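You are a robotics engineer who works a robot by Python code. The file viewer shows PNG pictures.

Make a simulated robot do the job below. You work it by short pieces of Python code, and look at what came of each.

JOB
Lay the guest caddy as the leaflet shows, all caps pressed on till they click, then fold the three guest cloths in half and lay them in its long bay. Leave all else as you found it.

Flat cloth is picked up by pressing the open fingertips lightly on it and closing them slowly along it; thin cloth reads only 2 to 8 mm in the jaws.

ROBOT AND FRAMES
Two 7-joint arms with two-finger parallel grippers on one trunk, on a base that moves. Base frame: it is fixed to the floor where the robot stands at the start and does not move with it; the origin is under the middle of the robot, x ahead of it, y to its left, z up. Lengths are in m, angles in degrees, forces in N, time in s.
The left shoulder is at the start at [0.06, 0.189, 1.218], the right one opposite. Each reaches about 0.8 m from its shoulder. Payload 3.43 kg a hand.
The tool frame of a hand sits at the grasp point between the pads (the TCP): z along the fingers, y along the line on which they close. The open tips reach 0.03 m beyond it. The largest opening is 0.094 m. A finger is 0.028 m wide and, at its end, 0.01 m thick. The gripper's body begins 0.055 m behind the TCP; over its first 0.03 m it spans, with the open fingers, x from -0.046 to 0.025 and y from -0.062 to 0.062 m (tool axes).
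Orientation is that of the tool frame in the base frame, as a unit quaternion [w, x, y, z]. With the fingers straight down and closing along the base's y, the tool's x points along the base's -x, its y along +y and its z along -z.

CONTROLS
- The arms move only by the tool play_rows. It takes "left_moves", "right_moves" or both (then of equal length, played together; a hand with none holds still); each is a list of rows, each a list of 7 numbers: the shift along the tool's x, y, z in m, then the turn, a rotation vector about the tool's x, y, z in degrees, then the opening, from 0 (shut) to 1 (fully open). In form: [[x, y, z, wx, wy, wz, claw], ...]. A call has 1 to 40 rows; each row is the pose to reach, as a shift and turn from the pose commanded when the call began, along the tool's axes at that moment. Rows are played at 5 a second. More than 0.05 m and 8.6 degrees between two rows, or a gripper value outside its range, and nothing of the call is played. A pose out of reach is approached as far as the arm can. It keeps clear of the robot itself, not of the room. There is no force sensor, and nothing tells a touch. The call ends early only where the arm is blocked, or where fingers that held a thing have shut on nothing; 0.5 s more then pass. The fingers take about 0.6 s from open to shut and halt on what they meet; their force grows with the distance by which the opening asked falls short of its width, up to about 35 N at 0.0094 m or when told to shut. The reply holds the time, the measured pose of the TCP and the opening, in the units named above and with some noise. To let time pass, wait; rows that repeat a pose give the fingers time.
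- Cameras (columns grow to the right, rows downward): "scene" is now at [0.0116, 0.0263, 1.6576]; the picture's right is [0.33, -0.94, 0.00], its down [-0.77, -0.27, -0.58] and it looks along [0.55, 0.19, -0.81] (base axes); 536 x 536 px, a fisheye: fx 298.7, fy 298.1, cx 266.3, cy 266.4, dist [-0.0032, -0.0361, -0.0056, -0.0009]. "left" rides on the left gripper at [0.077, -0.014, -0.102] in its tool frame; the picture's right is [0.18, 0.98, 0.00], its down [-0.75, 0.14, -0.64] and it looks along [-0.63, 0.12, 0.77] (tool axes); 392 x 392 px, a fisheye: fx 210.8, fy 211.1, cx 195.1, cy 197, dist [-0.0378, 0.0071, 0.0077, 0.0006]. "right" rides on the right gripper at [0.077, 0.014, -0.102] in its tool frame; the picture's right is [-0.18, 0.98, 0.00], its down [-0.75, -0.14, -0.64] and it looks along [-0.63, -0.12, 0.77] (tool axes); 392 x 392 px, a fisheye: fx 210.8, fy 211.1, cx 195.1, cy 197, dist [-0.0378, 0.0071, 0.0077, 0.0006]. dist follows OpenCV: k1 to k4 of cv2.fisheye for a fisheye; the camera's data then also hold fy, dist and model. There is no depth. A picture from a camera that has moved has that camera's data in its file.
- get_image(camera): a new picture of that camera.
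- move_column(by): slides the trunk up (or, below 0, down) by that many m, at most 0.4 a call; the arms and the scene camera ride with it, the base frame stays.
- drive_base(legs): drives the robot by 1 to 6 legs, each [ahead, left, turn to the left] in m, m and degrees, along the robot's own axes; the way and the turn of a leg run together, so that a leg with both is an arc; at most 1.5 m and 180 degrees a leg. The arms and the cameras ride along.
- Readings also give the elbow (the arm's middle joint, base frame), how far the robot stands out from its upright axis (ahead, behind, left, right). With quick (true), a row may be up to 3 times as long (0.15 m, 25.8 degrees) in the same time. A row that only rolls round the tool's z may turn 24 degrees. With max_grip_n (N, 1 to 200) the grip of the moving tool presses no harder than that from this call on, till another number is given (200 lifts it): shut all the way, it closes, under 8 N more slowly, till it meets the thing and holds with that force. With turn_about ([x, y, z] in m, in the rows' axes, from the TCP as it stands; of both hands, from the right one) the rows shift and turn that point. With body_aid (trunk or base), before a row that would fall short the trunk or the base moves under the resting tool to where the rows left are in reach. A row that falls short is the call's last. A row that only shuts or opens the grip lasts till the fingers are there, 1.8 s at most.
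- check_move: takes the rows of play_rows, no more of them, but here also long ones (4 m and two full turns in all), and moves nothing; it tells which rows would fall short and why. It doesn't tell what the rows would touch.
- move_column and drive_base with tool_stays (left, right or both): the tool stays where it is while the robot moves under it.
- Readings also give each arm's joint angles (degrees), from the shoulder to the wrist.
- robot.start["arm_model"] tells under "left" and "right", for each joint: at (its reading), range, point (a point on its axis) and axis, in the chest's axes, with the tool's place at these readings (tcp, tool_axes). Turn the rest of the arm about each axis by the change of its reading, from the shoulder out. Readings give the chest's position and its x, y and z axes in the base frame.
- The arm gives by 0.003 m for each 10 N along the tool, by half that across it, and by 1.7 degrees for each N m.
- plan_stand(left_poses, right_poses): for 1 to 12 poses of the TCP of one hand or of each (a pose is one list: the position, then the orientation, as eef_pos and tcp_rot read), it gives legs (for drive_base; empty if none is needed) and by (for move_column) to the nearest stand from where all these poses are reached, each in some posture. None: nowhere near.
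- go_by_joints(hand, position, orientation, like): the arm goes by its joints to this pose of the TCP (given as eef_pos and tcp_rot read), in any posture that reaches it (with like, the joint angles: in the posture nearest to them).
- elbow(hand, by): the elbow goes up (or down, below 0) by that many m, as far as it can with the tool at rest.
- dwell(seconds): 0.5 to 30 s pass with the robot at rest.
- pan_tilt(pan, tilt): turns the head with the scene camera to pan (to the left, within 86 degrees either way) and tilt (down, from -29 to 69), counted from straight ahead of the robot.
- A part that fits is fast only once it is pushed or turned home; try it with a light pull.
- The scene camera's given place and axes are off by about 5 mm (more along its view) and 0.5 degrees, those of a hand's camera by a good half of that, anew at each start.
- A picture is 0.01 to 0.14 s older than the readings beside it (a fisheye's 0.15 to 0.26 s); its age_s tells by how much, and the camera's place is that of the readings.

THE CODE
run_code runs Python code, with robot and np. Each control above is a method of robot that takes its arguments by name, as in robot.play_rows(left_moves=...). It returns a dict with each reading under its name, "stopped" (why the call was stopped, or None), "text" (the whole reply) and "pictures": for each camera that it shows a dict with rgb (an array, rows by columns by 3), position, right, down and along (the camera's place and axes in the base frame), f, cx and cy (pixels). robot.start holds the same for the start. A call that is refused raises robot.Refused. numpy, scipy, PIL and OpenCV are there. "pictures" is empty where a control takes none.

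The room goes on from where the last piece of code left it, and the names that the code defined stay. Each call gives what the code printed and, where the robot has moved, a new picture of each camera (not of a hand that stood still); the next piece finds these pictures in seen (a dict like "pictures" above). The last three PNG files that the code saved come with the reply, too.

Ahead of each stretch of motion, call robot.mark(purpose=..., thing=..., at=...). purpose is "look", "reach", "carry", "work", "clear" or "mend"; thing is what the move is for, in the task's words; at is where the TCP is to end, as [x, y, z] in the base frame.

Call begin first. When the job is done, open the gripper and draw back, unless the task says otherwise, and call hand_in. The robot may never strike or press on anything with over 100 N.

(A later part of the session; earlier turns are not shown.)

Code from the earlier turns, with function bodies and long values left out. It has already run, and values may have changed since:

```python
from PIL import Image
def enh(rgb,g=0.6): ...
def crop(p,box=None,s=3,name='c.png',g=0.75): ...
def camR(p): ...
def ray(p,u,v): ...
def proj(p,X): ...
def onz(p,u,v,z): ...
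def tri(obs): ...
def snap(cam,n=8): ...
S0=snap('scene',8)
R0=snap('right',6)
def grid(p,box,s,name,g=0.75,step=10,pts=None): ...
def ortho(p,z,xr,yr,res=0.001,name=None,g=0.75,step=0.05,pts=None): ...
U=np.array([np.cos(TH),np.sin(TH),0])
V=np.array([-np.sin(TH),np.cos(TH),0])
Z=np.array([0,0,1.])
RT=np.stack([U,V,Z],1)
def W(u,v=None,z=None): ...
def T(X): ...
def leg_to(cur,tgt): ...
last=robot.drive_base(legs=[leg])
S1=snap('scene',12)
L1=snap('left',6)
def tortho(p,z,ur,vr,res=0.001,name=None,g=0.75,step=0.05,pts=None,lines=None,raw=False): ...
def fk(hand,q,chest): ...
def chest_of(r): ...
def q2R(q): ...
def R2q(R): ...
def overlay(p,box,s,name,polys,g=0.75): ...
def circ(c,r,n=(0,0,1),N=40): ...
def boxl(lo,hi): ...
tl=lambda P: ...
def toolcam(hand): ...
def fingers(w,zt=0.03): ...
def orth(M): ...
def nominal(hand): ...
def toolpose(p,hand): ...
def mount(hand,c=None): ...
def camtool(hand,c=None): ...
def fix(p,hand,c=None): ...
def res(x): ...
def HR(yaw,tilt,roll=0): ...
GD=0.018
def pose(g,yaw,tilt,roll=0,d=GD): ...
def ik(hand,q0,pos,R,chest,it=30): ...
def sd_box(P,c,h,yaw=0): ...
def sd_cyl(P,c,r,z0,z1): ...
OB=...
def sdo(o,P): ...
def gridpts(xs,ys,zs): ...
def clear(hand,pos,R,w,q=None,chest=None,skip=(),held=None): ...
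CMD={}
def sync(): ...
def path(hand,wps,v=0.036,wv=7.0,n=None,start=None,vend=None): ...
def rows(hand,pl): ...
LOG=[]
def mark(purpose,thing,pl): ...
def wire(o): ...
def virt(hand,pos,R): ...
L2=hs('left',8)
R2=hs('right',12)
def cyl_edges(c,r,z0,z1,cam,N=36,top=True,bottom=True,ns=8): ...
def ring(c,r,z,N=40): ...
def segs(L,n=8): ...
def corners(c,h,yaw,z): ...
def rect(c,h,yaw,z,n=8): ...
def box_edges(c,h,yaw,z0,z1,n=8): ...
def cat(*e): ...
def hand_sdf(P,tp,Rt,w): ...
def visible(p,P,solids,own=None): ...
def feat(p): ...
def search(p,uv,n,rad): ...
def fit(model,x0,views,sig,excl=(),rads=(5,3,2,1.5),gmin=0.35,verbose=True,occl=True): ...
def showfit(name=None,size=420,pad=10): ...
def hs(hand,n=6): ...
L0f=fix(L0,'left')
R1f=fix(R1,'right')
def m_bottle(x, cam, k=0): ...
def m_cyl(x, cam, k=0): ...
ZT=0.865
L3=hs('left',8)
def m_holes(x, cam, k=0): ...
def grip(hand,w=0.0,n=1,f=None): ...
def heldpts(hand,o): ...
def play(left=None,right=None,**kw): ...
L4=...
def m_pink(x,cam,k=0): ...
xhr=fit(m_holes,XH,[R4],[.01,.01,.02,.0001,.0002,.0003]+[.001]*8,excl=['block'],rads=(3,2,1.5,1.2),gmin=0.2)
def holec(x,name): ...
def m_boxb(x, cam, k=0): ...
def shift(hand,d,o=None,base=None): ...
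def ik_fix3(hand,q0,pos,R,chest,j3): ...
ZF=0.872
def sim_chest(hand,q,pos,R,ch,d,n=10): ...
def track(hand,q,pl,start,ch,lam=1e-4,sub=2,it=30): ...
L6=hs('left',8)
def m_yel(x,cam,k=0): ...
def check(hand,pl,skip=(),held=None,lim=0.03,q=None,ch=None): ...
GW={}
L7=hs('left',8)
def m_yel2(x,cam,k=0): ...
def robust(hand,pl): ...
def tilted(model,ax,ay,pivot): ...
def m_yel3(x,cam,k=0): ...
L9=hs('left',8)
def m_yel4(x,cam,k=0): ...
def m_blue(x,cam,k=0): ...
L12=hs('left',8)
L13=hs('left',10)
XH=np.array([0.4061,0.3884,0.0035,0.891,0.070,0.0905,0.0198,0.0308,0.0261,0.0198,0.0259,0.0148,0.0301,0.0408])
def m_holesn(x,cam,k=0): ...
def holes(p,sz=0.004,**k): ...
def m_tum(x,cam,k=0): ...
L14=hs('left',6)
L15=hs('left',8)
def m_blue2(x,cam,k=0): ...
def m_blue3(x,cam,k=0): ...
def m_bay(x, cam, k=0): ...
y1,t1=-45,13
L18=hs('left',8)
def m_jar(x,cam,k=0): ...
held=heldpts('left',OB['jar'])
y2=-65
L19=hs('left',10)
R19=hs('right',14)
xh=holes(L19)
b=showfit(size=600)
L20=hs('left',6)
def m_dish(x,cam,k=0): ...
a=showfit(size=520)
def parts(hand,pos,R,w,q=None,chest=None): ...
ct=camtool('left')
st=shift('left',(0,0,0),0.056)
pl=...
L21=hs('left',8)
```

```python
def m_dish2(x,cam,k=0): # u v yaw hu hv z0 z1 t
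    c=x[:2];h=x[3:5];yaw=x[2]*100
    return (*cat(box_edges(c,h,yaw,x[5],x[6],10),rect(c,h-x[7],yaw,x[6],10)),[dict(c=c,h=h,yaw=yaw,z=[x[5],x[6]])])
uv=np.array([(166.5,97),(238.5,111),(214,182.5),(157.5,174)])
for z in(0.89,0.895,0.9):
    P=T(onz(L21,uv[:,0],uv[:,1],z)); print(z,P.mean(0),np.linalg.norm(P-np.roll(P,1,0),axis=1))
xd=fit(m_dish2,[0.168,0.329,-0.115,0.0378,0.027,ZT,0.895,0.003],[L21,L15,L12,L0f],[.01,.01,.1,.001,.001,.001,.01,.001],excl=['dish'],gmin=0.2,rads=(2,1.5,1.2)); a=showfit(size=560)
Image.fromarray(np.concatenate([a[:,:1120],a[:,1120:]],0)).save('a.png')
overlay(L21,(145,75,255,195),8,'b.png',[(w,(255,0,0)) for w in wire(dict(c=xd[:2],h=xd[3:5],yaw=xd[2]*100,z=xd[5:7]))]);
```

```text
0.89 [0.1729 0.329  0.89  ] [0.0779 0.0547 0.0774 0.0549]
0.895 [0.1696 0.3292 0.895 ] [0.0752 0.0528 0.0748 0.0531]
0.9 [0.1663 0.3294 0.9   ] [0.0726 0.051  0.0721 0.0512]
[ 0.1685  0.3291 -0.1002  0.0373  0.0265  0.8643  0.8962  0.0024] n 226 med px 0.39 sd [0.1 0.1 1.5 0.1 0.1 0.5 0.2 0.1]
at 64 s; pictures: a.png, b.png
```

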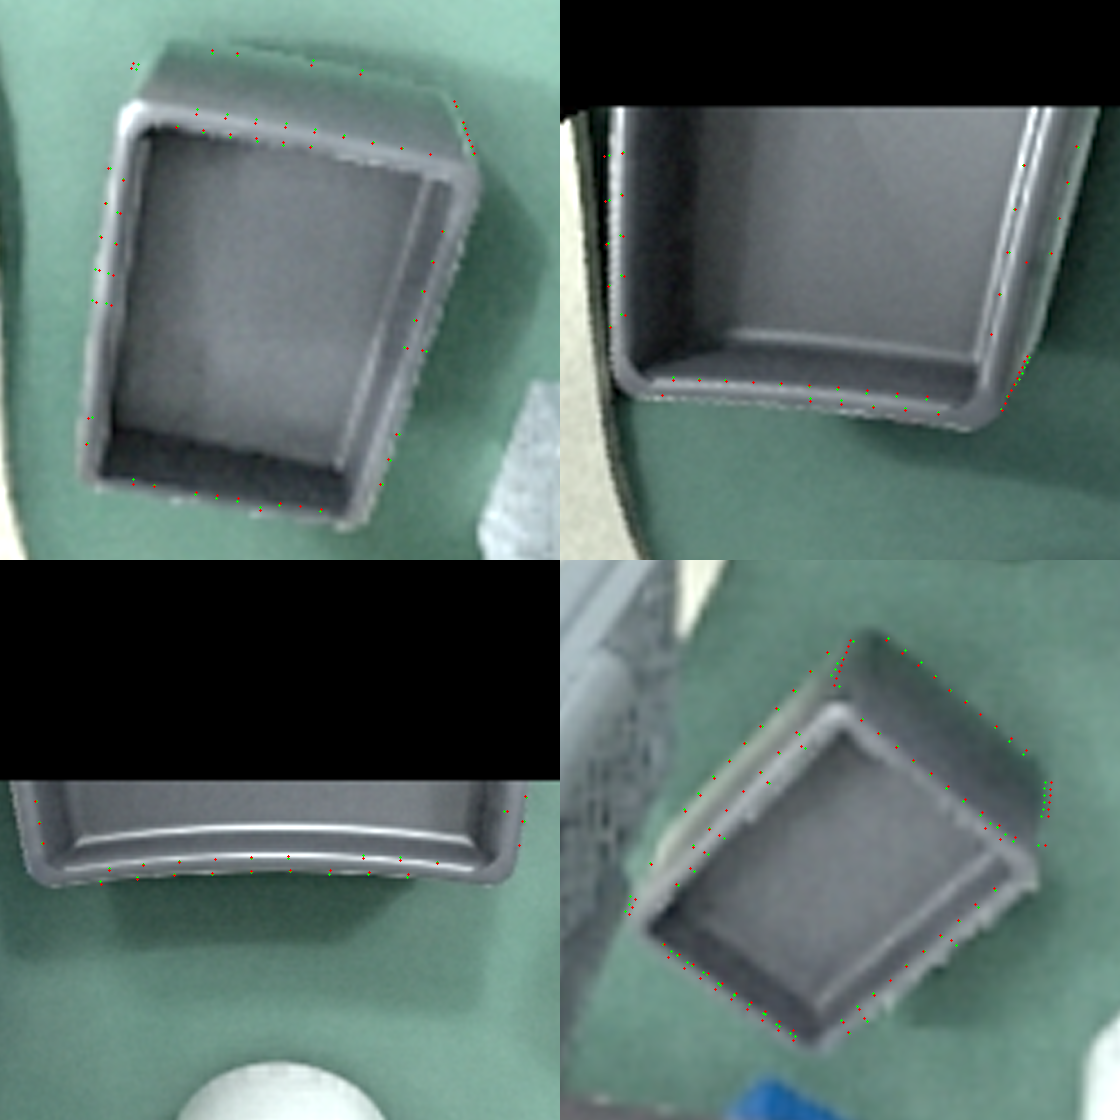

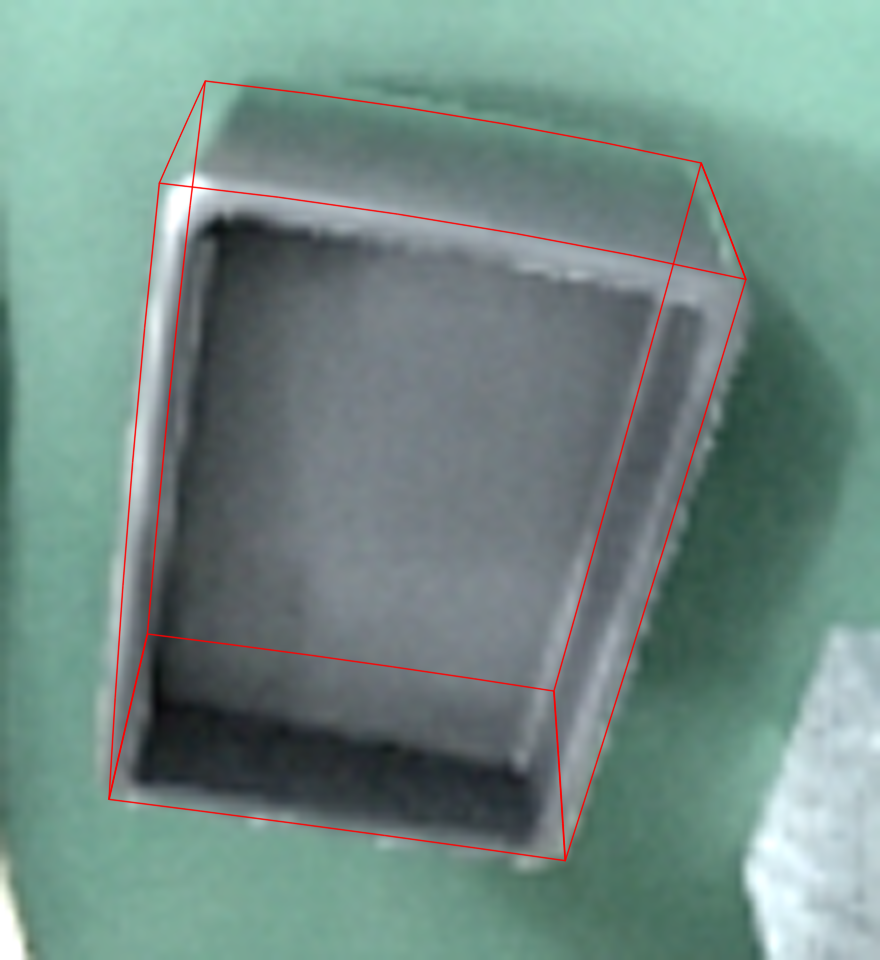

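```python
OB['dish'].update(c=[0.169,0.3292],h=[0.0375,0.027],yaw=-10.7,z=[ZT,0.895])
pl=path('left',[(*pose((0.169,0.3293,0.897),-100.7,4),0.064)],v=0.014)
mark('reach','soap dish',pl); play(pl+[(*pl[-1][:2],0.0)],max_grip_n=22); GW['left']=last['left_gripper_width']
L22=hs('left',8)
assert 0.05<GW['left']<0.06
held=heldpts('left',OB['dish'])
pl=path('left',[(*pose((0.172,0.328,0.922),-97,4),0),(*pose((0.20,0.325,0.94),-70,4),0),(*pose((0.27,0.33,0.942),-20,4),0),(*pose((0.32,0.342,0.94),-1,4),0),(*pose((0.3372,0.3445,0.933),0.3,4),0)],v=0.03,wv=7.5)
check('left',pl,skip=['dish'],held=held); robust('left',pl)
overlay(L22,(135,75,265,215),6,'b.png',[(w,(255,0,0)) for w in wire(OB['dish'])]);
```

```text
left t 67.1 G [0.1687 0.3292 0.8979] err mm [-0.2 -0.1  0.9] deg [-0.   0.1  0. ] w 0.0536 q [11.5, 29.3, 43.8, 89.8, 11.4, 18.7, -121.6]
left 16 rows; ik err 0.0000 dq 13 q [-18.  31.  31.  98.  -5.  16.  24.] | finger-jar 8@15, held-block 9@15, held-table 18@0, finger-block 28@15, held-tumbler 29@14
  robust [([31.0, -5.0, 16.0], np.float64(0.0003), 13), ([31.0, -5.0, 16.0], np.float64(0.0003), 13), ([31.0, -5.0, 16.0], np.float64(0.0004), 13)]
at 67 s; pictures: scene, left, b.png
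```

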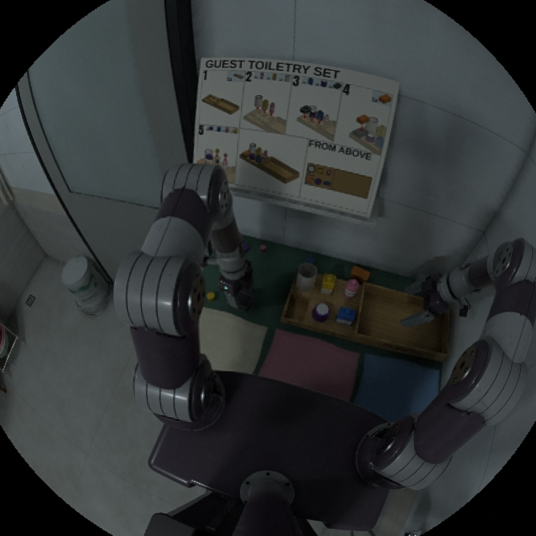

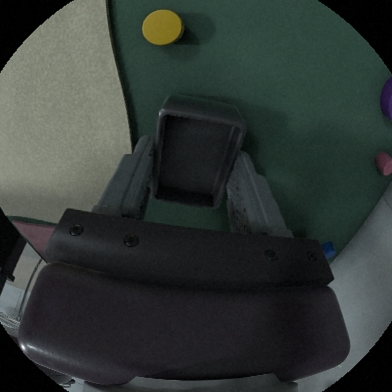

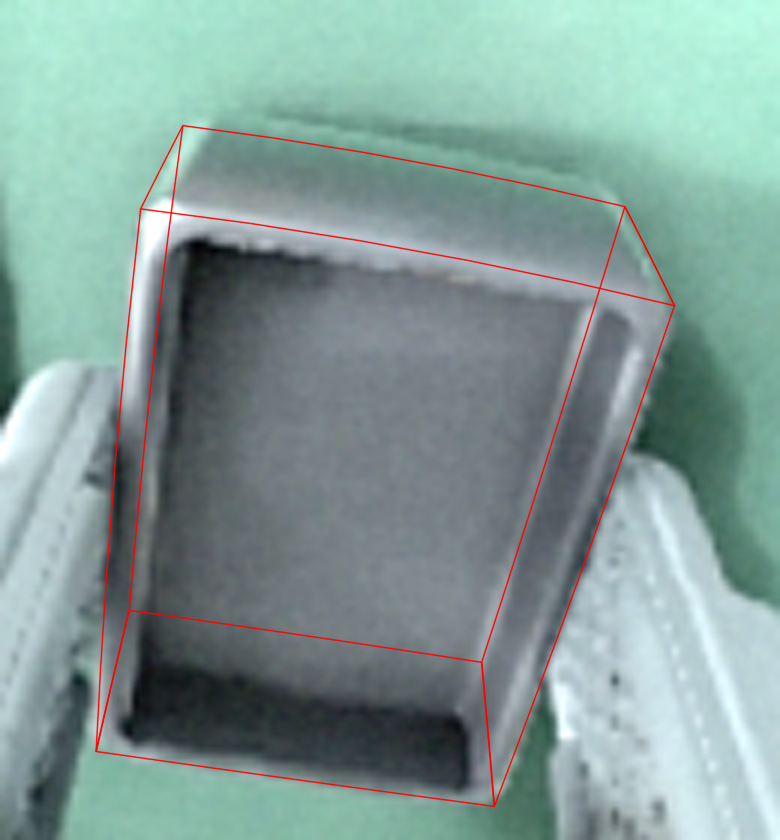

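```python
mark('carry','soap dish',pl); play(pl)
L23=hs('left',10)
OB['dish'].update(c=[0.337,0.3445],yaw=90.3,z=[0.901,0.931])
xh=holes(L23); a=showfit('a.png',size=700); print(holec(xh,'dish'))
def carried(o,pa,pb):
    return [((w-pa['tp'])@pa['Rt'])@pb['Rt'].T+pb['tp'] for w in wire(o)]
ws=carried(dict(c=[0.1684,0.3293],h=[0.0375,0.027],yaw=-10.7,z=[ZT,0.895]),L22,L23); print(T(ws[0][:4]).mean(0),T(ws[0][:4]))
overlay(L23,(135,70,265,215),6,'b.png',[(w,(255,0,0)) for w in ws]+[(W(corners(holec(xh,'dish'),XH[12:14],xh[2]*100,xh[3])[[0,1,2,3,0]]),(0,0,255))]);
```

```text
left t 70.8 G [0.3386 0.3445 0.9345] err mm [ 1.5 -0.   1.5] deg [ 0.1  0.2 -0.1] w 0.0536 q [-18.3, 29.7, 32.9, 96.3, -5.4, 17.2, 24.9]
[0.4075 0.3902 0.0012 0.8932] n 51 med px 0.12 sd [0.2 0.2 0.9 0.4]
[0.3376 0.3448]
[0.3384 0.3443 0.9017] [[0.3656 0.3068 0.9014]
 [0.3653 0.3818 0.9017]
 [0.3113 0.3817 0.9019]
 [0.3116 0.3067 0.9017]]
at 71 s; pictures: scene, left, a.png, b.png
```

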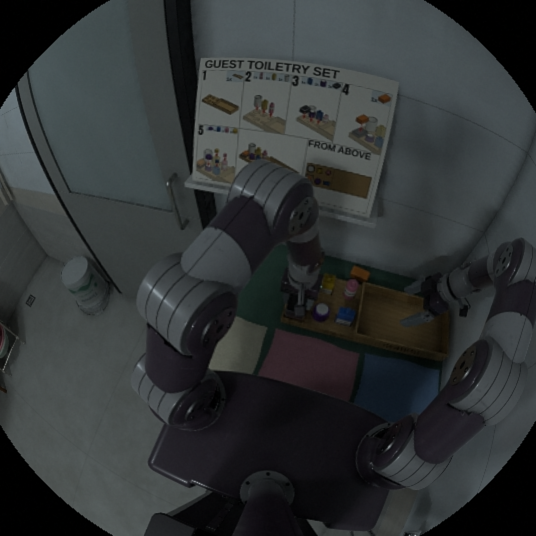

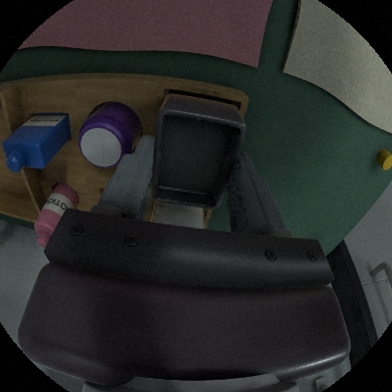

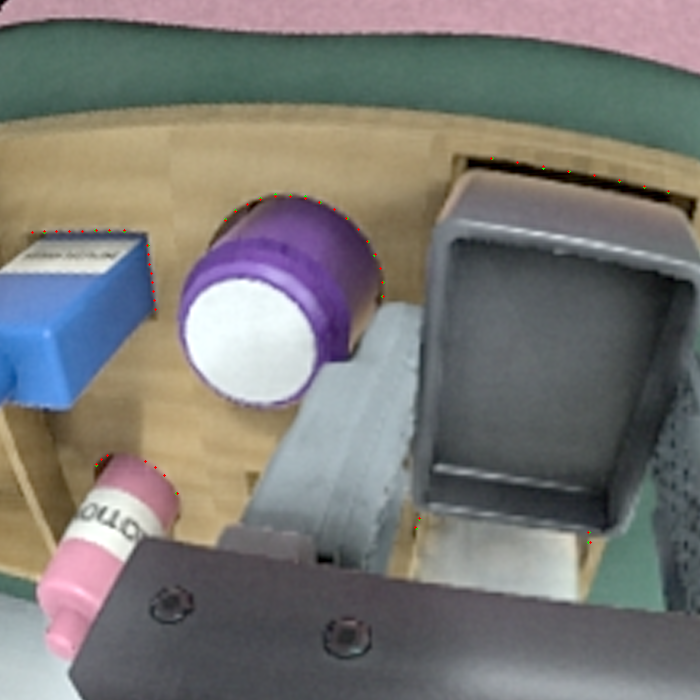

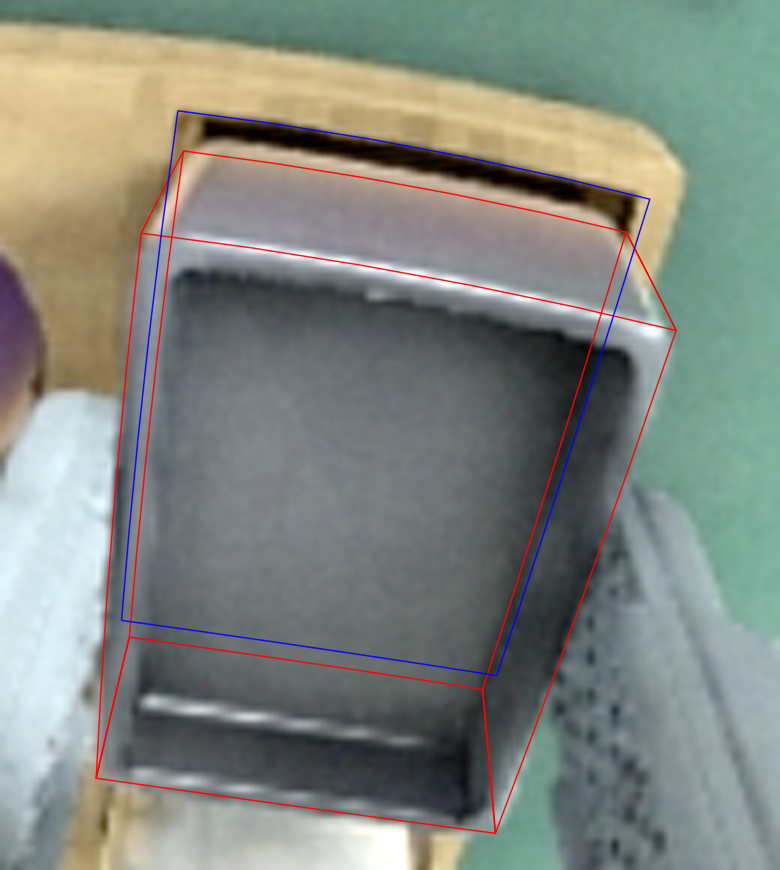

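```python
pl=path('left',[shift('left',(-0.0008,0.0012,-0.005)),shift('left',(-0.0008,0.0012,-0.0275))],v=0.010)
mark('carry','soap dish',pl); play(pl)
L24=hs('left',6); crop(L24,(110,60,290,230),4,'a.png')
OB['dish'].update(c=[0.337,0.3448],yaw=90,z=[ZF,ZF+0.030])
L7['hands']=[(L7['tp'],L7['Rt'],0.054)]
xs=fit(m_dish,[0.507,0.535,-0.08,0.03,0.02,ZT,0.888],[L6,L7,R1f,S1,S0],[.01,.01,.1,.004,.004,.001,.01],excl=['soap'],gmin=0.25,rads=(3,2,1.5)); a=showfit('b.png',size=300)
S3=snap('scene',8); crop(S3,(270,240,400,345),8,'c.png')
```

```text
left t 71.9 G [0.337  0.3456 0.9063] err mm [ 0.7 -0.1  0.8] deg [ 0.1  0.2 -0.1] w 0.0536 q [-18.0, 33.9, 34.3, 93.7, -6.5, 14.3, 25.8]
[ 0.5032  0.531  -0.092   0.0281  0.0198  0.8645  0.8847] n 160 med px 0.24 sd [0.3 0.4 8.4 0.2 0.3 0.7 0.5]
at 72 s; pictures: scene, left, a.png, b.png, c.png
```

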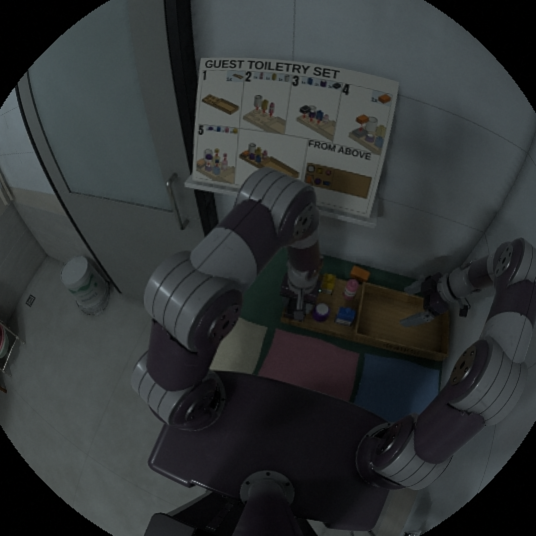

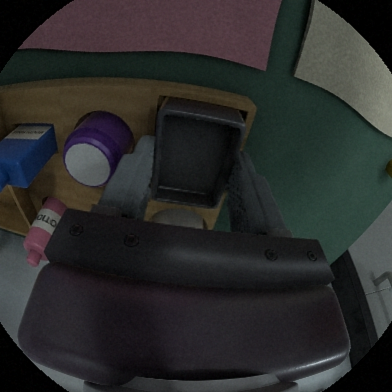

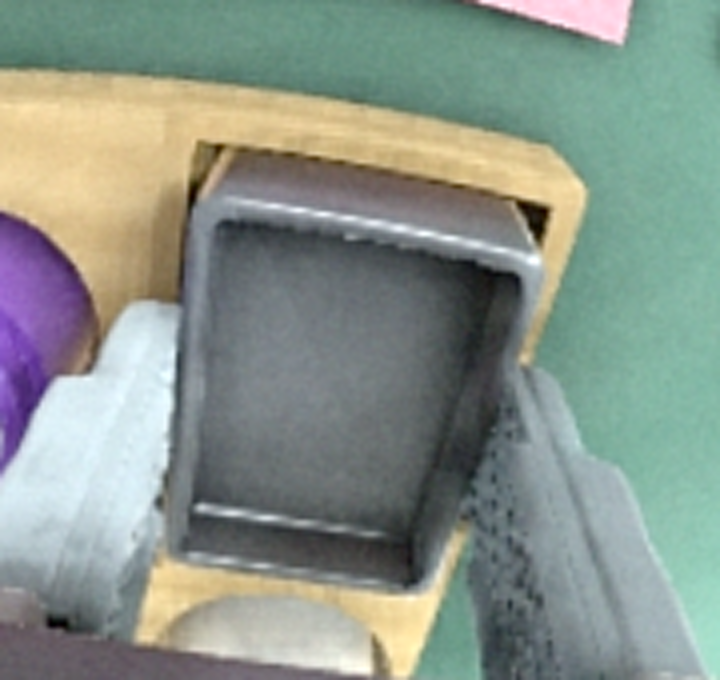

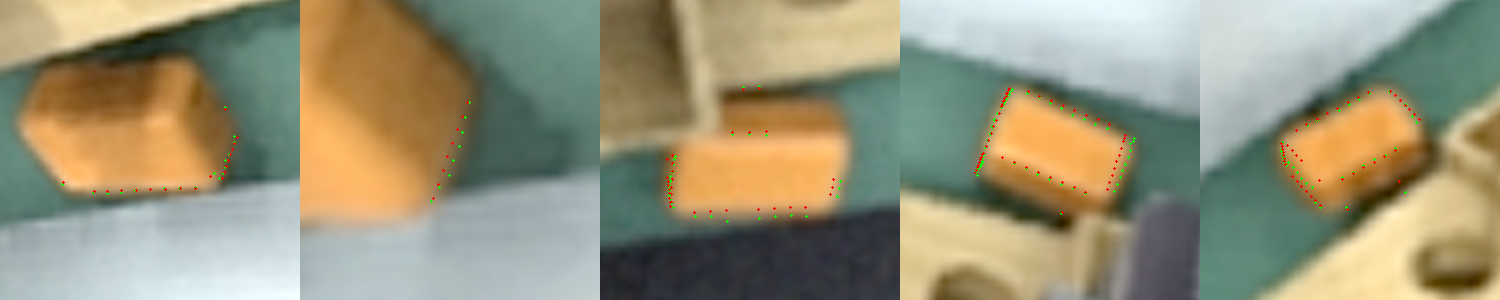

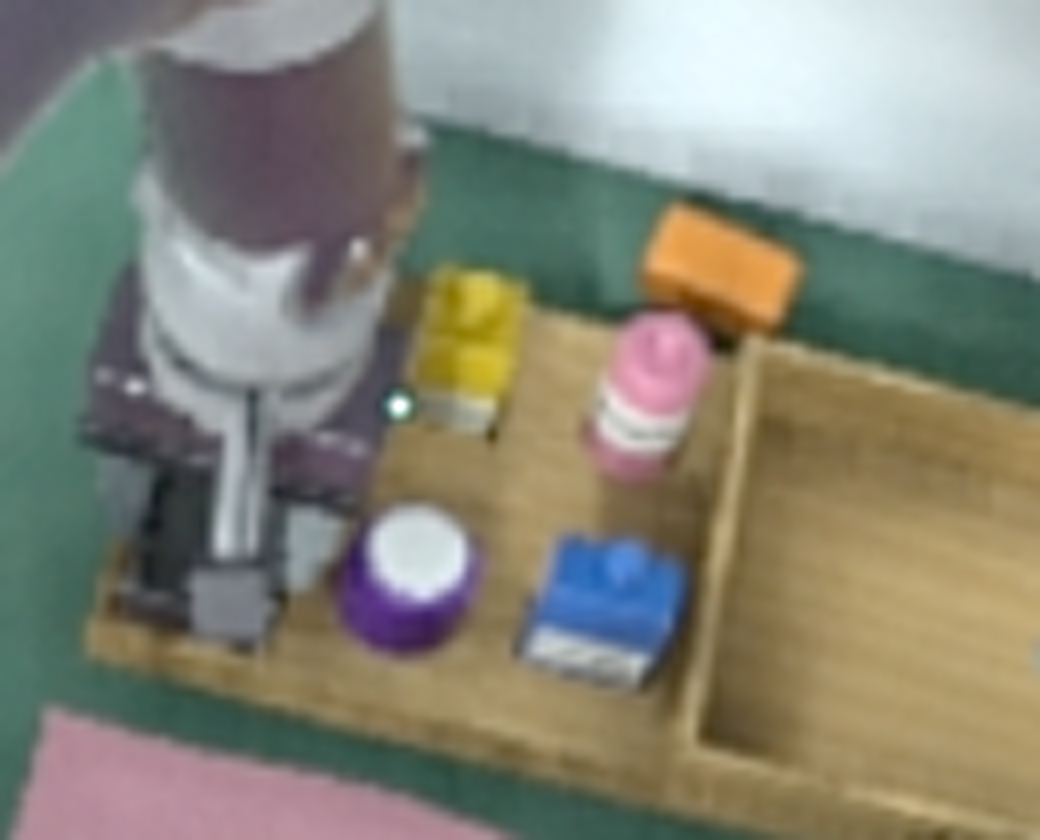

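```python
def m_wall(u0,u1):
    def f(x,cam,k=0):
        u=np.linspace(u0,u1,40); return np.stack([u,x[0]+x[1]*(u-0.3),np.full_like(u,ZT)],1),np.tile([1.,0,0],(40,1)),[]
    return f
for p in (L2,L6,L7,L13,L4,R1f,R2): fit(m_wall(0.03,0.75),[0.58,0],[p],[.01,.005],rads=(5,3,2),gmin=0.8)
for z in (0.886,0.89,0.894): print(z,T(onz(L24,110+(300+.5)/4-.5,60+(520+.5)/4-.5,z)))
OB['soap'].update(c=[0.504,0.531],h=[0.029,0.02],yaw=-9,z=[ZT,0.886])
OB['pink'].update(z=[ZF,0.948]); OB['pneck']=dict(c=[0.476,0.435],r=0.007,z=[0.948,0.964])
OB['yellow'].update(z=[ZF,0.945]); OB['yneck']=dict(c=[0.4066,0.435],r=0.009,z=[0.945,0.958])
OB['blue'].update(z=[ZF,0.937]); OB['bneck']=dict(c=[0.4765,0.344],r=0.0085,z=[0.937,0.95])
ch=chest_of(last)
for tilt in (6,8,10,12,15):
  for dv in (0,-0.006):
    p,R=pose((0.504+dv*0.156,0.531+dv,0.889),-9,tilt); q,e=ik_fix3('right',[10,40,30,70,0,30,0],p,R,ch,30); d=clear('right',p,R,0.074,q,ch,skip=['soap','table'])
    print(tilt,dv,q.round(),', '.join('%s-%s %.0f'%(k[0],k[1],v*1000) for k,v in sorted(d.items(),key=lambda a:a[1])[:6]))
```

```text
[ 0.5824 -0.0009] n 17 med px 0.09 sd [0.5 2.4]
[0.5819 0.0032] n 25 med px 0.11 sd [0.4 1.9]
[0.5807 0.0028] n 22 med px 0.08 sd [0.3 2. ]
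[0.5812 0.0052] n 21 med px 0.14 sd [0.5 2.1]
[0.579  0.0039] n 21 med px 0.07 sd [0.5 1.7]
[0.583  0.0016] n 26 med px 0.10 sd [0.7 2.6]
[ 0.5838 -0.0003] n 23 med px 0.05 sd [0.8 2.8]
0.886 [0.3371 0.3834 0.886 ]
0.89 [0.3375 0.3798 0.89  ]
0.894 [0.3379 0.3762 0.894 ]
6 0 [-11.  65.  30.  30.  -3.  49.  21.] fore-ledge 4, body-wall 5, cam-pneck 16, elbow-ledge 20, wrist-wall 23, finger-bayB 25
6 -0.006 [-12.  63.  30.  34.  -3.  47.  21.] fore-ledge 3, body-wall 11, cam-pneck 16, finger-bayB 19, elbow-ledge 21, fore-leaflet 28
8 0 [-12.  63.  30.  35.  -4.  45.  22.] fore-ledge 3, body-wall 7, cam-pneck 13, elbow-ledge 21, finger-bayB 24, wrist-wall 28
8 -0.006 [-12.  61.  30.  38.  -4.  43.  22.] fore-ledge 1, cam-pneck 13, body-wall 13, finger-bayB 18, elbow-ledge 23, fore-leaflet 27
10 0 [-12.  61.  30.  39.  -5.  41.  23.] fore-ledge 1, cam-pneck 10, body-wall 10, finger-bayB 23, elbow-ledge 23, cam-pink 26
10 -0.006 [-12.  60.  30.  42.  -6.  39.  24.] fore-ledge -1, cam-pneck 10, body-wall 16, finger-bayB 17, elbow-ledge 25, cam-pink 26
12 0 [-12.  60.  30.  43.  -7.  36.  25.] fore-ledge -0, cam-pneck 6, body-wall 13, finger-bayB 21, cam-pink 22, elbow-ledge 25
12 -0.006 [-12.  59.  30.  46.  -7.  35.  26.] fore-ledge -1, cam-pneck 6, finger-bayB 15, body-wall 19, cam-pink 22, fore-leaflet 26
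15 0 [-13.  58.  30.  48. -10.  31.  29.] fore-ledge -0, cam-pneck 1, cam-pink 17, body-wall 17, finger-bayB 20, fore-leaflet 27
15 -0.006 [-13.  57.  30.  50. -11.  29.  29.] fore-ledge -0, cam-pneck 2, finger-bayB 14, cam-pink 17, body-wall 23, finger-bayL 25
at 72 s; pictures: none, as the robot has not moved
```

```python
OB['wall']['c']=[0.4,0.681]
gs=np.array([0.5033,0.5265,0.889])
prR=path('right',[(*pose((0.60,0.44,0.985),45,18),0.09),(*pose((0.535,0.515,0.945),-6,9),0.08)],wv=7.8)
q=check('right',prR); robust('right',prR)
p2=path('right',[(*pose((0.507,0.526,0.915),-9,9),0.078),(*pose(gs,-9,9),0.076)],start=prR[-1],v=0.018)
check('right',p2,q=q)
for j3 in (40,50,55):
    qq,e=ik_fix3('right',q,*prR[-1][:2],ch,j3); print(j3,e,qq.round(),fk('right',qq,ch)[0][3][2]-fk('right',q,ch)[0][3][2]); check('right',p2,q=qq)
GW['left']=0
xl=fit(m_cyl,[0.097,0.523,0.023,ZT,0.88],[L2,L12,L13,L6,L21],[.01,.01,.004,.001,.01],excl=['lid'],gmin=0.25); a=showfit(size=260)
xpc=fit(m_cyl,[0.17,0.54,0.009,ZT,0.883],[L3,L13,L14,L21,L22],[.01,.01,.004,.001,.01],excl=['pcap'],gmin=0.25,occl=False); b=showfit(size=260)
xbc=fit(m_cyl,[0.335,0.535,0.011,ZT,0.883],[L2,L4,L7,L15,L9],[.01,.01,.004,.001,.01],excl=['bcap'],gmin=0.25,occl=False); c=showfit(size=260)
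xyc=fit(m_cyl,[0.075,0.31,0.012,ZT,0.883],[L0f,L18,L21,L22,L1 if 0 else L0f],[.01,.01,.004,.001,.01],excl=['ycap'],gmin=0.25); d=showfit(size=260)
Image.fromarray(np.concatenate([a,b,c,d],0)).save('a.png')
```

```text
right 14 rows; ik err 0.0000 dq 16 q [-9. 59.  7. 70. -4. 36. 16.] | wrist-ledge 18@13, fore-ledge 19@13, finger-bayB 22@13, finger-bayL 25@11, body-wall 26@13
  robust [([7.0, -4.0, 36.0], np.float64(0.0001), 16), ([7.0, -4.0, 36.0], np.float64(0.0003), 15), ([8.0, -4.0, 36.0], np.float64(0.0003), 16)]
right 6 rows; ik err 0.0002 dq 3 q [-12.  70.   5.  60.  -5.  36.  24.] | fore-ledge -4@3, finger-soap 9@5, finger-table 10@5, wrist-ledge 10@1, body-wall 11@5, cam-pneck 11@5, elbow-ledge 15@5, fore-leaflet 18@3, finger-bayB 19@5, cam-pink 27@5, finger-bayL 30@5
40 1.9951404841328232e-05 [-9. 46. 40. 42. -3. 43. 15.] -0.028856758065547883
right 6 rows; ik err 0.0002 dq 3 q [-12.  60.  35.  34.  -5.  43.  23.] | fore-ledge -2@3, finger-soap 9@5, finger-table 10@5, wrist-ledge 10@1, body-wall 11@5, cam-pneck 11@5, finger-bayB 19@5, fore-leaflet 21@2, elbow-ledge 26@5, cam-pink 27@5, finger-bayL 30@5
50 4.097534564363136e-06 [-9. 44. 50. 31. -3. 47. 15.] -0.045474763418102304
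right 6 rows; ik err 0.0002 dq 4 q [-12.  58.  43.  24.  -4.  47.  22.] | fore-ledge 0@3, finger-soap 9@5, finger-table 10@5, wrist-ledge 10@1, body-wall 11@5, cam-pneck 11@5, finger-bayB 19@5, fore-leaflet 23@2, cam-pink 27@5, finger-bayL 30@5
55 4.3365314622572694e-05 [-9. 43. 55. 24. -3. 49. 15.] -0.056027300257657675
right 6 rows; ik err 0.0002 dq 4 q [-12.  58.  47.  18.  -4.  49.  22.] | fore-ledge 2@2, finger-soap 9@5, finger-table 10@5, wrist-ledge 10@1, body-wall 11@5, cam-pneck 11@5, finger-bayB 19@5, fore-leaflet 24@2, cam-pink 27@5, finger-bayL 30@5
[0.0963 0.5232 0.0234 0.861  0.8737] n 291 med px 0.33 sd [0.1 0.2 0.1 0.3 0.2]
[0.1678 0.5378 0.01   0.8625 0.8798] n 310 med px 0.27 sd [0.1 0.2 0.1 0.2 0.1]
[0.3314 0.5332 0.0108 0.8624 0.8799] n 321 med px 0.41 sd [0.1 0.1 0.1 0.2 0.1]
[0.0771 0.3115 0.0117 0.8639 0.8807] n 302 med px 0.32 sd [0.  0.1 0.  0.5 0.2]
at 72 s; pictures: a.png
```

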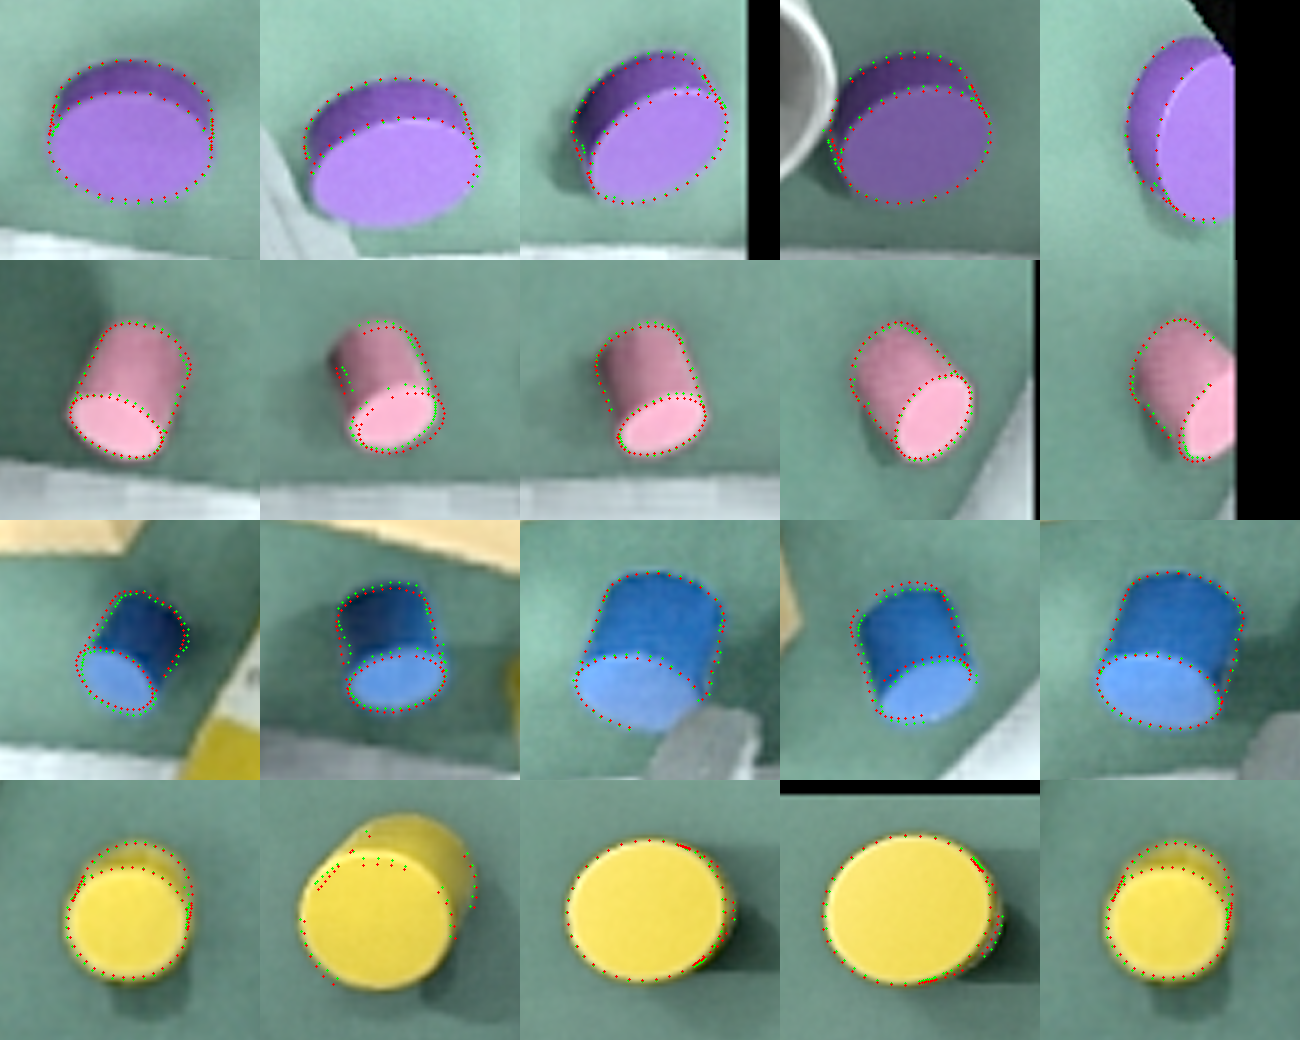

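```python
OB['lid'].update(c=[0.0963,0.5225],r=0.0234,z=[ZT,0.876]); OB['pcap'].update(c=[0.168,0.537],r=0.0097,z=[ZT,0.881]); OB['bcap'].update(c=[0.3315,0.533],r=0.0107,z=[ZT,0.881]); OB['ycap'].update(c=[0.077,0.3115],r=0.0117,z=[ZT,0.881])
tests={'soap':('right',(0.5033,0.5265,0.889),-9,9),'soapup':('right',(0.507,0.526,0.915),-9,9),'dish':('right',(0.337,0.345,0.915),90,8),'view':('right',(0.63,0.378,0.995),87,27),
 'lid':('left',(0.0963,0.5225,0.882),0,20),'pcap':('left',(0.168,0.537,0.883),0,22),'bcap':('left',(0.3315,0.533,0.883),-38,20),'pinktop':('left',(0.476,0.434,0.98),-10,22),'jartop':('left',(0.406,0.345,0.925),-10,20)}
for du,dv,dz in((0.07,0,0),(0.07,-0.03,-0.04),(0.05,-0.04,-0.06),(0.09,-0.02,-0.08),(0.06,-0.03,-0.09)):
  c2=(ch[0]+Z*dz+V*dv+U*du,ch[1]); print(du,dv,dz)
  for n,(hand,g,yaw,tilt) in tests.items():
    out=[]
    for j3 in(5,40):
        p,R=pose(g,yaw,tilt); q,e=ik_fix3(hand,[0,40,j3,80,0,30,-yaw if hand=='right' else yaw],p,R,c2,j3); d=clear(hand,p,R,0.05,q,c2)
        out.append('j3=%d e%.3f fore %.0f wall %.0f J4 %.0f J5 %.0f J6 %.0f'%(j3,e,d[('fore','ledge')]*1000,d[('elbow','rwall')]*1000,q[3],q[4],q[5]))
    print('  ',n,' | '.join(out))
```

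```text
0.07 0 0
   soap j3=5 e0.000 fore 9 wall 199 J4 52 J5 -6 J6 41 | j3=40 e0.000 fore 22 wall 191 J4 12 J5 -5 J6 54
   soapup j3=5 e0.000 fore 4 wall 196 J4 55 J5 -6 J6 42 | j3=40 e0.000 fore 10 wall 189 J4 19 J5 -5 J6 53
   dish j3=5 e0.000 fore 54 wall 286 J4 82 J5 12 J6 30 | j3=40 e0.000 fore 55 wall 272 J4 56 J5 10 J6 36
   view j3=5 e0.000 fore 221 wall 50 J4 105 J5 45 J6 40 | j3=40 e0.000 fore 221 wall 52 J4 82 J5 40 J6 44
   lid j3=5 e0.000 fore -4 wall 598 J4 70 J5 23 J6 20 | j3=40 e0.000 fore 9 wall 589 J4 40 J5 17 J6 27
   pcap j3=5 e0.000 fore -13 wall 555 J4 75 J5 25 J6 13 | j3=40 e0.000 fore -1 wall 549 J4 48 J5 16 J6 19
   bcap j3=5 e0.000 fore -25 wall 481 J4 74 J5 35 J6 22 | j3=40 e0.000 fore -12 wall 481 J4 46 J5 27 J6 28
   pinktop j3=5 e0.000 fore 30 wall 341 J4 104 J5 -45 J6 8 | j3=40 e0.000 fore 30 wall 349 J4 81 J5 -26 J6 13
   jartop j3=5 e0.000 fore 114 wall 377 J4 127 J5 12 J6 -18 | j3=40 e0.000 fore 119 wall 384 J4 105 J5 18 J6 -11
0.07 -0.03 -0.04
   soap j3=5 e0.000 fore 21 wall 195 J4 37 J5 -5 J6 54 | j3=40 e0.087 fore 98 wall 185 J4 2 J5 -4 J6 55
   soapup j3=5 e0.000 fore 10 wall 192 J4 40 J5 -5 J6 55 | j3=40 e0.066 fore 65 wall 184 J4 2 J5 -4 J6 55
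   dish j3=5 e0.000 fore 54 wall 274 J4 76 J5 10 J6 38 | j3=40 e0.000 fore 54 wall 262 J4 48 J5 9 J6 45
   view j3=5 e0.000 fore 221 wall 53 J4 97 J5 38 J6 47 | j3=40 e0.000 fore 221 wall 55 J4 73 J5 35 J6 52
   lid j3=5 e0.000 fore 12 wall 591 J4 62 J5 15 J6 28 | j3=40 e0.000 fore 25 wall 583 J4 29 J5 12 J6 37
   pcap j3=5 e0.000 fore 3 wall 551 J4 68 J5 14 J6 21 | j3=40 e0.000 fore 17 wall 545 J4 38 J5 10 J6 29
   bcap j3=5 e0.000 fore -8 wall 481 J4 66 J5 25 J6 30 | j3=40 e0.000 fore 6 wall 481 J4 35 J5 20 J6 38
   pinktop j3=5 e0.000 fore 30 wall 350 J4 97 J5 -18 J6 16 | j3=40 e0.000 fore 30 wall 356 J4 73 J5 -14 J6 22
   jartop j3=5 e0.000 fore 121 wall 387 J4 122 J5 23 J6 -7 | j3=40 e0.000 fore 122 wall 394 J4 100 J5 -94 J6 3
0.05 -0.04 -0.06
   soap j3=5 e0.011 fore 22 wall 203 J4 35 J5 -4 J6 55 | j3=40 e0.092 fore 105 wall 195 J4 2 J5 -4 J6 55
   soapup j3=5 e0.018 fore 10 wall 200 J4 38 J5 -4 J6 55 | j3=40 e0.078 fore 77 wall 194 J4 2 J5 -4 J6 55
   dish j3=5 e0.000 fore 54 wall 280 J4 77 J5 10 J6 40 | j3=40 e0.000 fore 55 wall 269 J4 50 J5 9 J6 47
   view j3=5 e0.000 fore 221 wall 60 J4 93 J5 35 J6 52 | j3=40 e0.016 fore 221 wall 63 J4 68 J5 32 J6 55
   lid j3=5 e0.000 fore 16 wall 598 J4 62 J5 13 J6 30 | j3=40 e0.000 fore 28 wall 591 J4 30 J5 10 J6 38
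   pcap j3=5 e0.000 fore 9 wall 558 J4 67 J5 10 J6 24 | j3=40 e0.000 fore 22 wall 554 J4 36 J5 8 J6 32
   bcap j3=5 e0.000 fore -1 wall 487 J4 62 J5 22 J6 33 | j3=40 e0.000 fore 14 wall 487 J4 31 J5 18 J6 42
   pinktop j3=5 e0.000 fore 30 wall 359 J4 91 J5 -16 J6 22 | j3=40 e0.000 fore 30 wall 365 J4 67 J5 -12 J6 28
   jartop j3=5 e0.000 fore 122 wall 395 J4 119 J5 -103 J6 4 | j3=40 e0.000 fore 122 wall 402 J4 97 J5 -34 J6 7
0.09 -0.02 -0.08
   soap j3=5 e0.001 fore 24 wall 185 J4 42 J5 -5 J6 55 | j3=40 e0.061 fore 77 wall 177 J4 2 J5 -4 J6 55
   soapup j3=5 e0.012 fore 13 wall 182 J4 44 J5 -5 J6 55 | j3=40 e0.076 fore 44 wall 176 J4 2 J5 -4 J6 55
   dish j3=5 e0.000 fore 55 wall 258 J4 75 J5 9 J6 43 | j3=40 e0.000 fore 55 wall 246 J4 47 J5 8 J6 50
   view j3=5 e0.000 fore 221 wall 49 J4 100 J5 36 J6 50 | j3=40 e0.000 fore 221 wall 51 J4 76 J5 34 J6 55
   lid j3=5 e0.000 fore 15 wall 580 J4 65 J5 16 J6 31 | j3=40 e0.000 fore 27 wall 572 J4 34 J5 13 J6 39
   pcap j3=5 e0.000 fore 6 wall 540 J4 72 J5 15 J6 24 | j3=40 e0.000 fore 19 wall 535 J4 43 J5 12 J6 31
   bcap j3=5 e0.000 fore -6 wall 473 J4 71 J5 25 J6 32 | j3=40 e0.000 fore 7 wall 472 J4 43 J5 21 J6 39
   pinktop j3=5 e0.000 fore 30 wall 349 J4 101 J5 -13 J6 19 | j3=40 e0.000 fore 30 wall 355 J4 77 J5 -10 J6 25
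   jartop j3=5 e0.000 fore 122 wall 389 J4 127 J5 35 J6 -3 | j3=40 e0.000 fore 122 wall 394 J4 105 J5 -25 J6 4
0.06 -0.03 -0.09
   soap j3=5 e0.006 fore 23 wall 198 J4 42 J5 -5 J6 55 | j3=40 e0.063 fore 76 wall 192 J4 2 J5 -4 J6 55
   soapup j3=5 e0.018 fore 11 wall 195 J4 43 J5 -5 J6 55 | j3=40 e0.079 fore 45 wall 191 J4 2 J5 -4 J6 55
   dish j3=5 e0.000 fore 54 wall 270 J4 78 J5 9 J6 43 | j3=40 e0.000 fore 55 wall 259 J4 51 J5 8 J6 49
   view j3=5 e0.000 fore 221 wall 59 J4 95 J5 34 J6 54 | j3=40 e0.027 fore 221 wall 61 J4 71 J5 31 J6 55
   lid j3=5 e0.000 fore 17 wall 592 J4 66 J5 14 J6 31 | j3=40 e0.000 fore 29 wall 586 J4 35 J5 11 J6 39
   pcap j3=5 e0.000 fore 10 wall 552 J4 71 J5 11 J6 25 | j3=40 e0.000 fore 22 wall 548 J4 42 J5 9 J6 32
   bcap j3=5 e0.000 fore -1 wall 484 J4 68 J5 22 J6 34 | j3=40 e0.000 fore 13 wall 485 J4 38 J5 18 J6 41
   pinktop j3=5 e0.000 fore 30 wall 360 J4 95 J5 -14 J6 24 | j3=40 e0.000 fore 30 wall 366 J4 70 J5 -11 J6 30
   jartop j3=5 e0.000 fore 122 wall 398 J4 122 J5 -59 J6 4 | j3=40 e0.000 fore 122 wall 404 J4 100 J5 -22 J6 9
at 72 s; pictures: none, as the robot has not moved
```

```python
def onu(p,u,v,uu):
    d=RT.T@ray(p,u,v); c=T(p['position']); return c+d*(uu-c[0])/d[0]
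for uu in (0.76,0.80):
    print(uu,[onu(R0,*a,uu).round(3).tolist() for a in((6,257),(35,264),(66,275),(30,305),(110,176),(57,255))])
    print('  S0',[onu(S0,*a,uu).round(3).tolist() for a in((420,338),(478,287),(490,300))])
Rv=hs('right',10); crop(Rv,(230,60,392,330),4,'a.png',0.6)
ct=camtool('left')
for uv,xx in(((66,208),0.025),((320,238),0.025),((44,251),0.025),((334,279),0.025),((18,335),0.03),((349,345),0.03)):
    d=ray(ct,*uv); print(uv,ct['position']+d*(xx-ct['position'][0])/d[0])
```

```text
0.76 [[0.76, -0.508, 1.036], [0.76, -0.411, 1.024], [0.76, -0.318, 1.025], [0.76, -0.381, 1.127], [0.76, -0.318, 0.635], [0.76, -0.361, 0.98]]
  S0 [[0.76, -0.3, 0.606], [0.76, -0.319, 1.022], [0.76, -0.382, 1.012]]
0.8 [[0.8, -0.544, 1.021], [0.8, -0.437, 1.007], [0.8, -0.336, 1.009], [0.8, -0.405, 1.12], [0.8, -0.336, 0.584], [0.8, -0.383, 0.959]]
  S0 [[0.8, -0.31, 0.548], [0.8, -0.331, 0.987], [0.8, -0.397, 0.975]]
(66, 208) [ 0.025  -0.0474 -0.0565]
(320, 238) [ 0.025   0.0489 -0.0559]
(44, 251) [ 0.025  -0.0472 -0.0749]
(334, 279) [ 0.025   0.0472 -0.0756]
(18, 335) [ 0.03   -0.042  -0.1007]
(349, 345) [ 0.03    0.0388 -0.1007]
at 72 s; pictures: a.png
```

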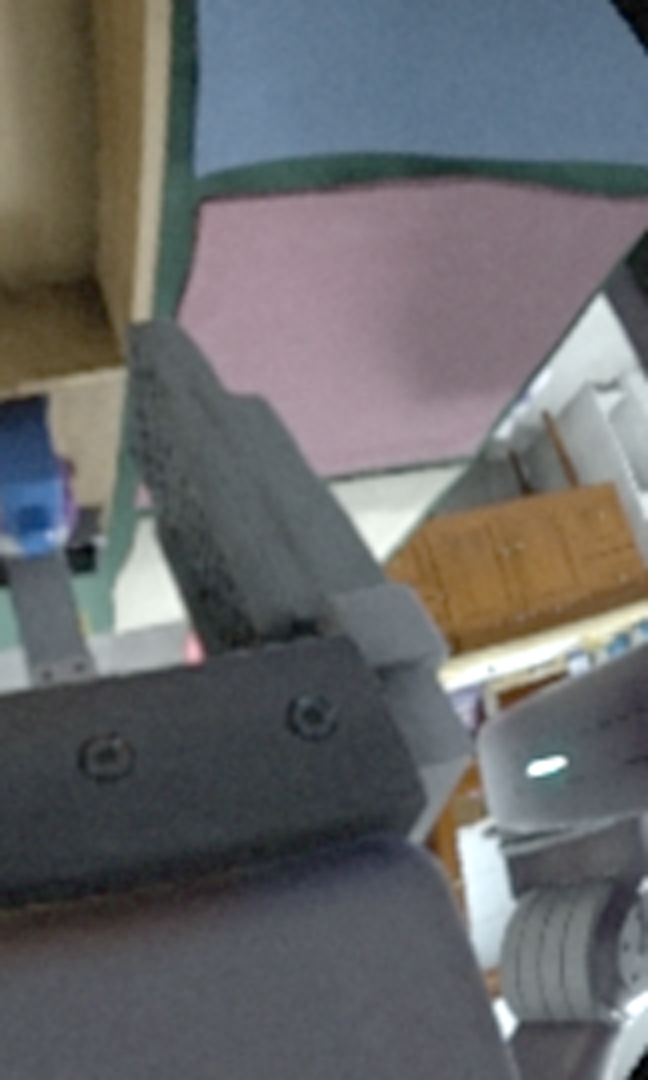

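```python
OB['mixer']=dict(c=[0.785,-0.39],h=[0.045,0.16],yaw=0,z=[0.55,1.6])
_parts=parts
def parts(hand,pos,R,w,q=None,chest=None):
    out=_parts(hand,pos,R,w,q,chest); hy=max(0.049,w/2+0.0155)
    out['body']=(np.concatenate([gridpts(np.linspace(-.046,.025,7),np.linspace(-hy,hy,11),[-.055,-.07]),gridpts(np.linspace(-.046,.03,7),np.linspace(-.05,.05,11),[-.085,-.1])])@R.T+pos,0)
    return out
st=shift('left',(0,0,0),0.0595)
prR=path('right',[(*pose((0.605,0.43,0.99),45,18),0.09),(*pose((0.562,0.50,0.965),-3,10),0.08)],wv=7.8)
plL=path('left',[(*pose((0.336,0.342,0.935),0,5),0.0595),(*pose((0.30,0.335,0.955),0,7),0.06),(*pose((0.075,0.385,0.96),0,14),0.068)],start=st,n=len(prR))
check('left',plL); check('right',prR)
mark('clear','soap dish',st[0]); play([st])
mark('reach','soap',prR); play(plL,prR)
def drive(u,v,heading=None,stays=None):
    global last
    cur=last['robot x, y, heading']; tg=W(u,v,0); leg=leg_to(cur,[tg[0],tg[1],cur[2] if heading is None else heading])
    last=robot.drive_base(legs=[leg],**({'tool_stays':stays} if stays else {})); LOG.append(last['text']); after()
def after():
    sync(); ex={k:v for k,v in last.items() if k not in robot.start and k!='pictures' and 'allow a turn' not in k}
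    print('t',last['time_s'],'base',T([*last['robot x, y, heading'][:2],0])[:2],last['robot x, y, heading'][2],'chest z',last['chest position'][2],last['stopped'],ex)
    for h in('left','right'): print('  ',h,T(CMD[h][0]+CMD[h][1][:,2]*GD),last[h+'_joint angles'])
b=T([*last['robot x, y, heading'][:2],0]); print(b)
drive(b[0]+0.075,b[1]-0.008,stays='right')
R25=hs('right',12)
xs=fit(m_dish,[0.504,0.531,-0.09,0.029,0.02,ZT,0.885],[R25,R1f],[.01,.01,.1,.004,.004,.001,.01],excl=['soap'],gmin=0.25,rads=(4,3,2,1.5)); showfit('a.png',size=600);
```

```text
left 13 rows; ik err 0.0002 dq 11 q [ 24.  24.  41.  89.  22.  15. -43.] | finger-jar 6@0, finger-dish 7@0, finger-block 16@0
right 13 rows; ik err 0.0001 dq 16 q [-5. 52.  8. 78. -2. 32.  9.] | 
left t 72.5 G [0.3374 0.345  0.907 ] err mm [ 1.1 -0.7  1.5] deg [ 0.   0.3 -0.1] w 0.0596 q [-18.0, 33.8, 34.3, 93.7, -6.5, 14.3, 25.9]
left t 76.4 G [0.0754 0.3852 0.9613] err mm [0.4 0.2 1.3] deg [-0.1  0.2 -0.1] w 0.0686 q [23.3, 23.9, 38.6, 90.9, 20.7, 14.3, -41.5]
right t 76.4 G [0.5637 0.4996 0.9656] err mm [ 1.7 -0.3  0.6] deg [-0.2 -0.1 -0.1] w 0.079 q [-4.9, 51.3, 10.2, 76.5, -2.3, 32.1, 8.5]
[ 0.4013 -0.0826  0.    ]
t 78.7 base [ 0.4763 -0.0878] 65.2 chest z 1.2185 None {}
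   left [0.1504 0.3768 0.9613] [23.2, 23.8, 38.6, 91.0, 20.6, 14.3, -41.4]
   right [0.5624 0.4994 0.9653] [-13.5, 54.9, 8.5, 71.0, -4.5, 36.1, 18.6]
[ 0.5008  0.5327 -0.1277  0.0292  0.0181  0.8651  0.8852] n 87 med px 0.30 sd [0.2 0.7 5.6 0.2 0.3 0.9 1. ]
at 79 s; pictures: scene, right, left, a.png
```

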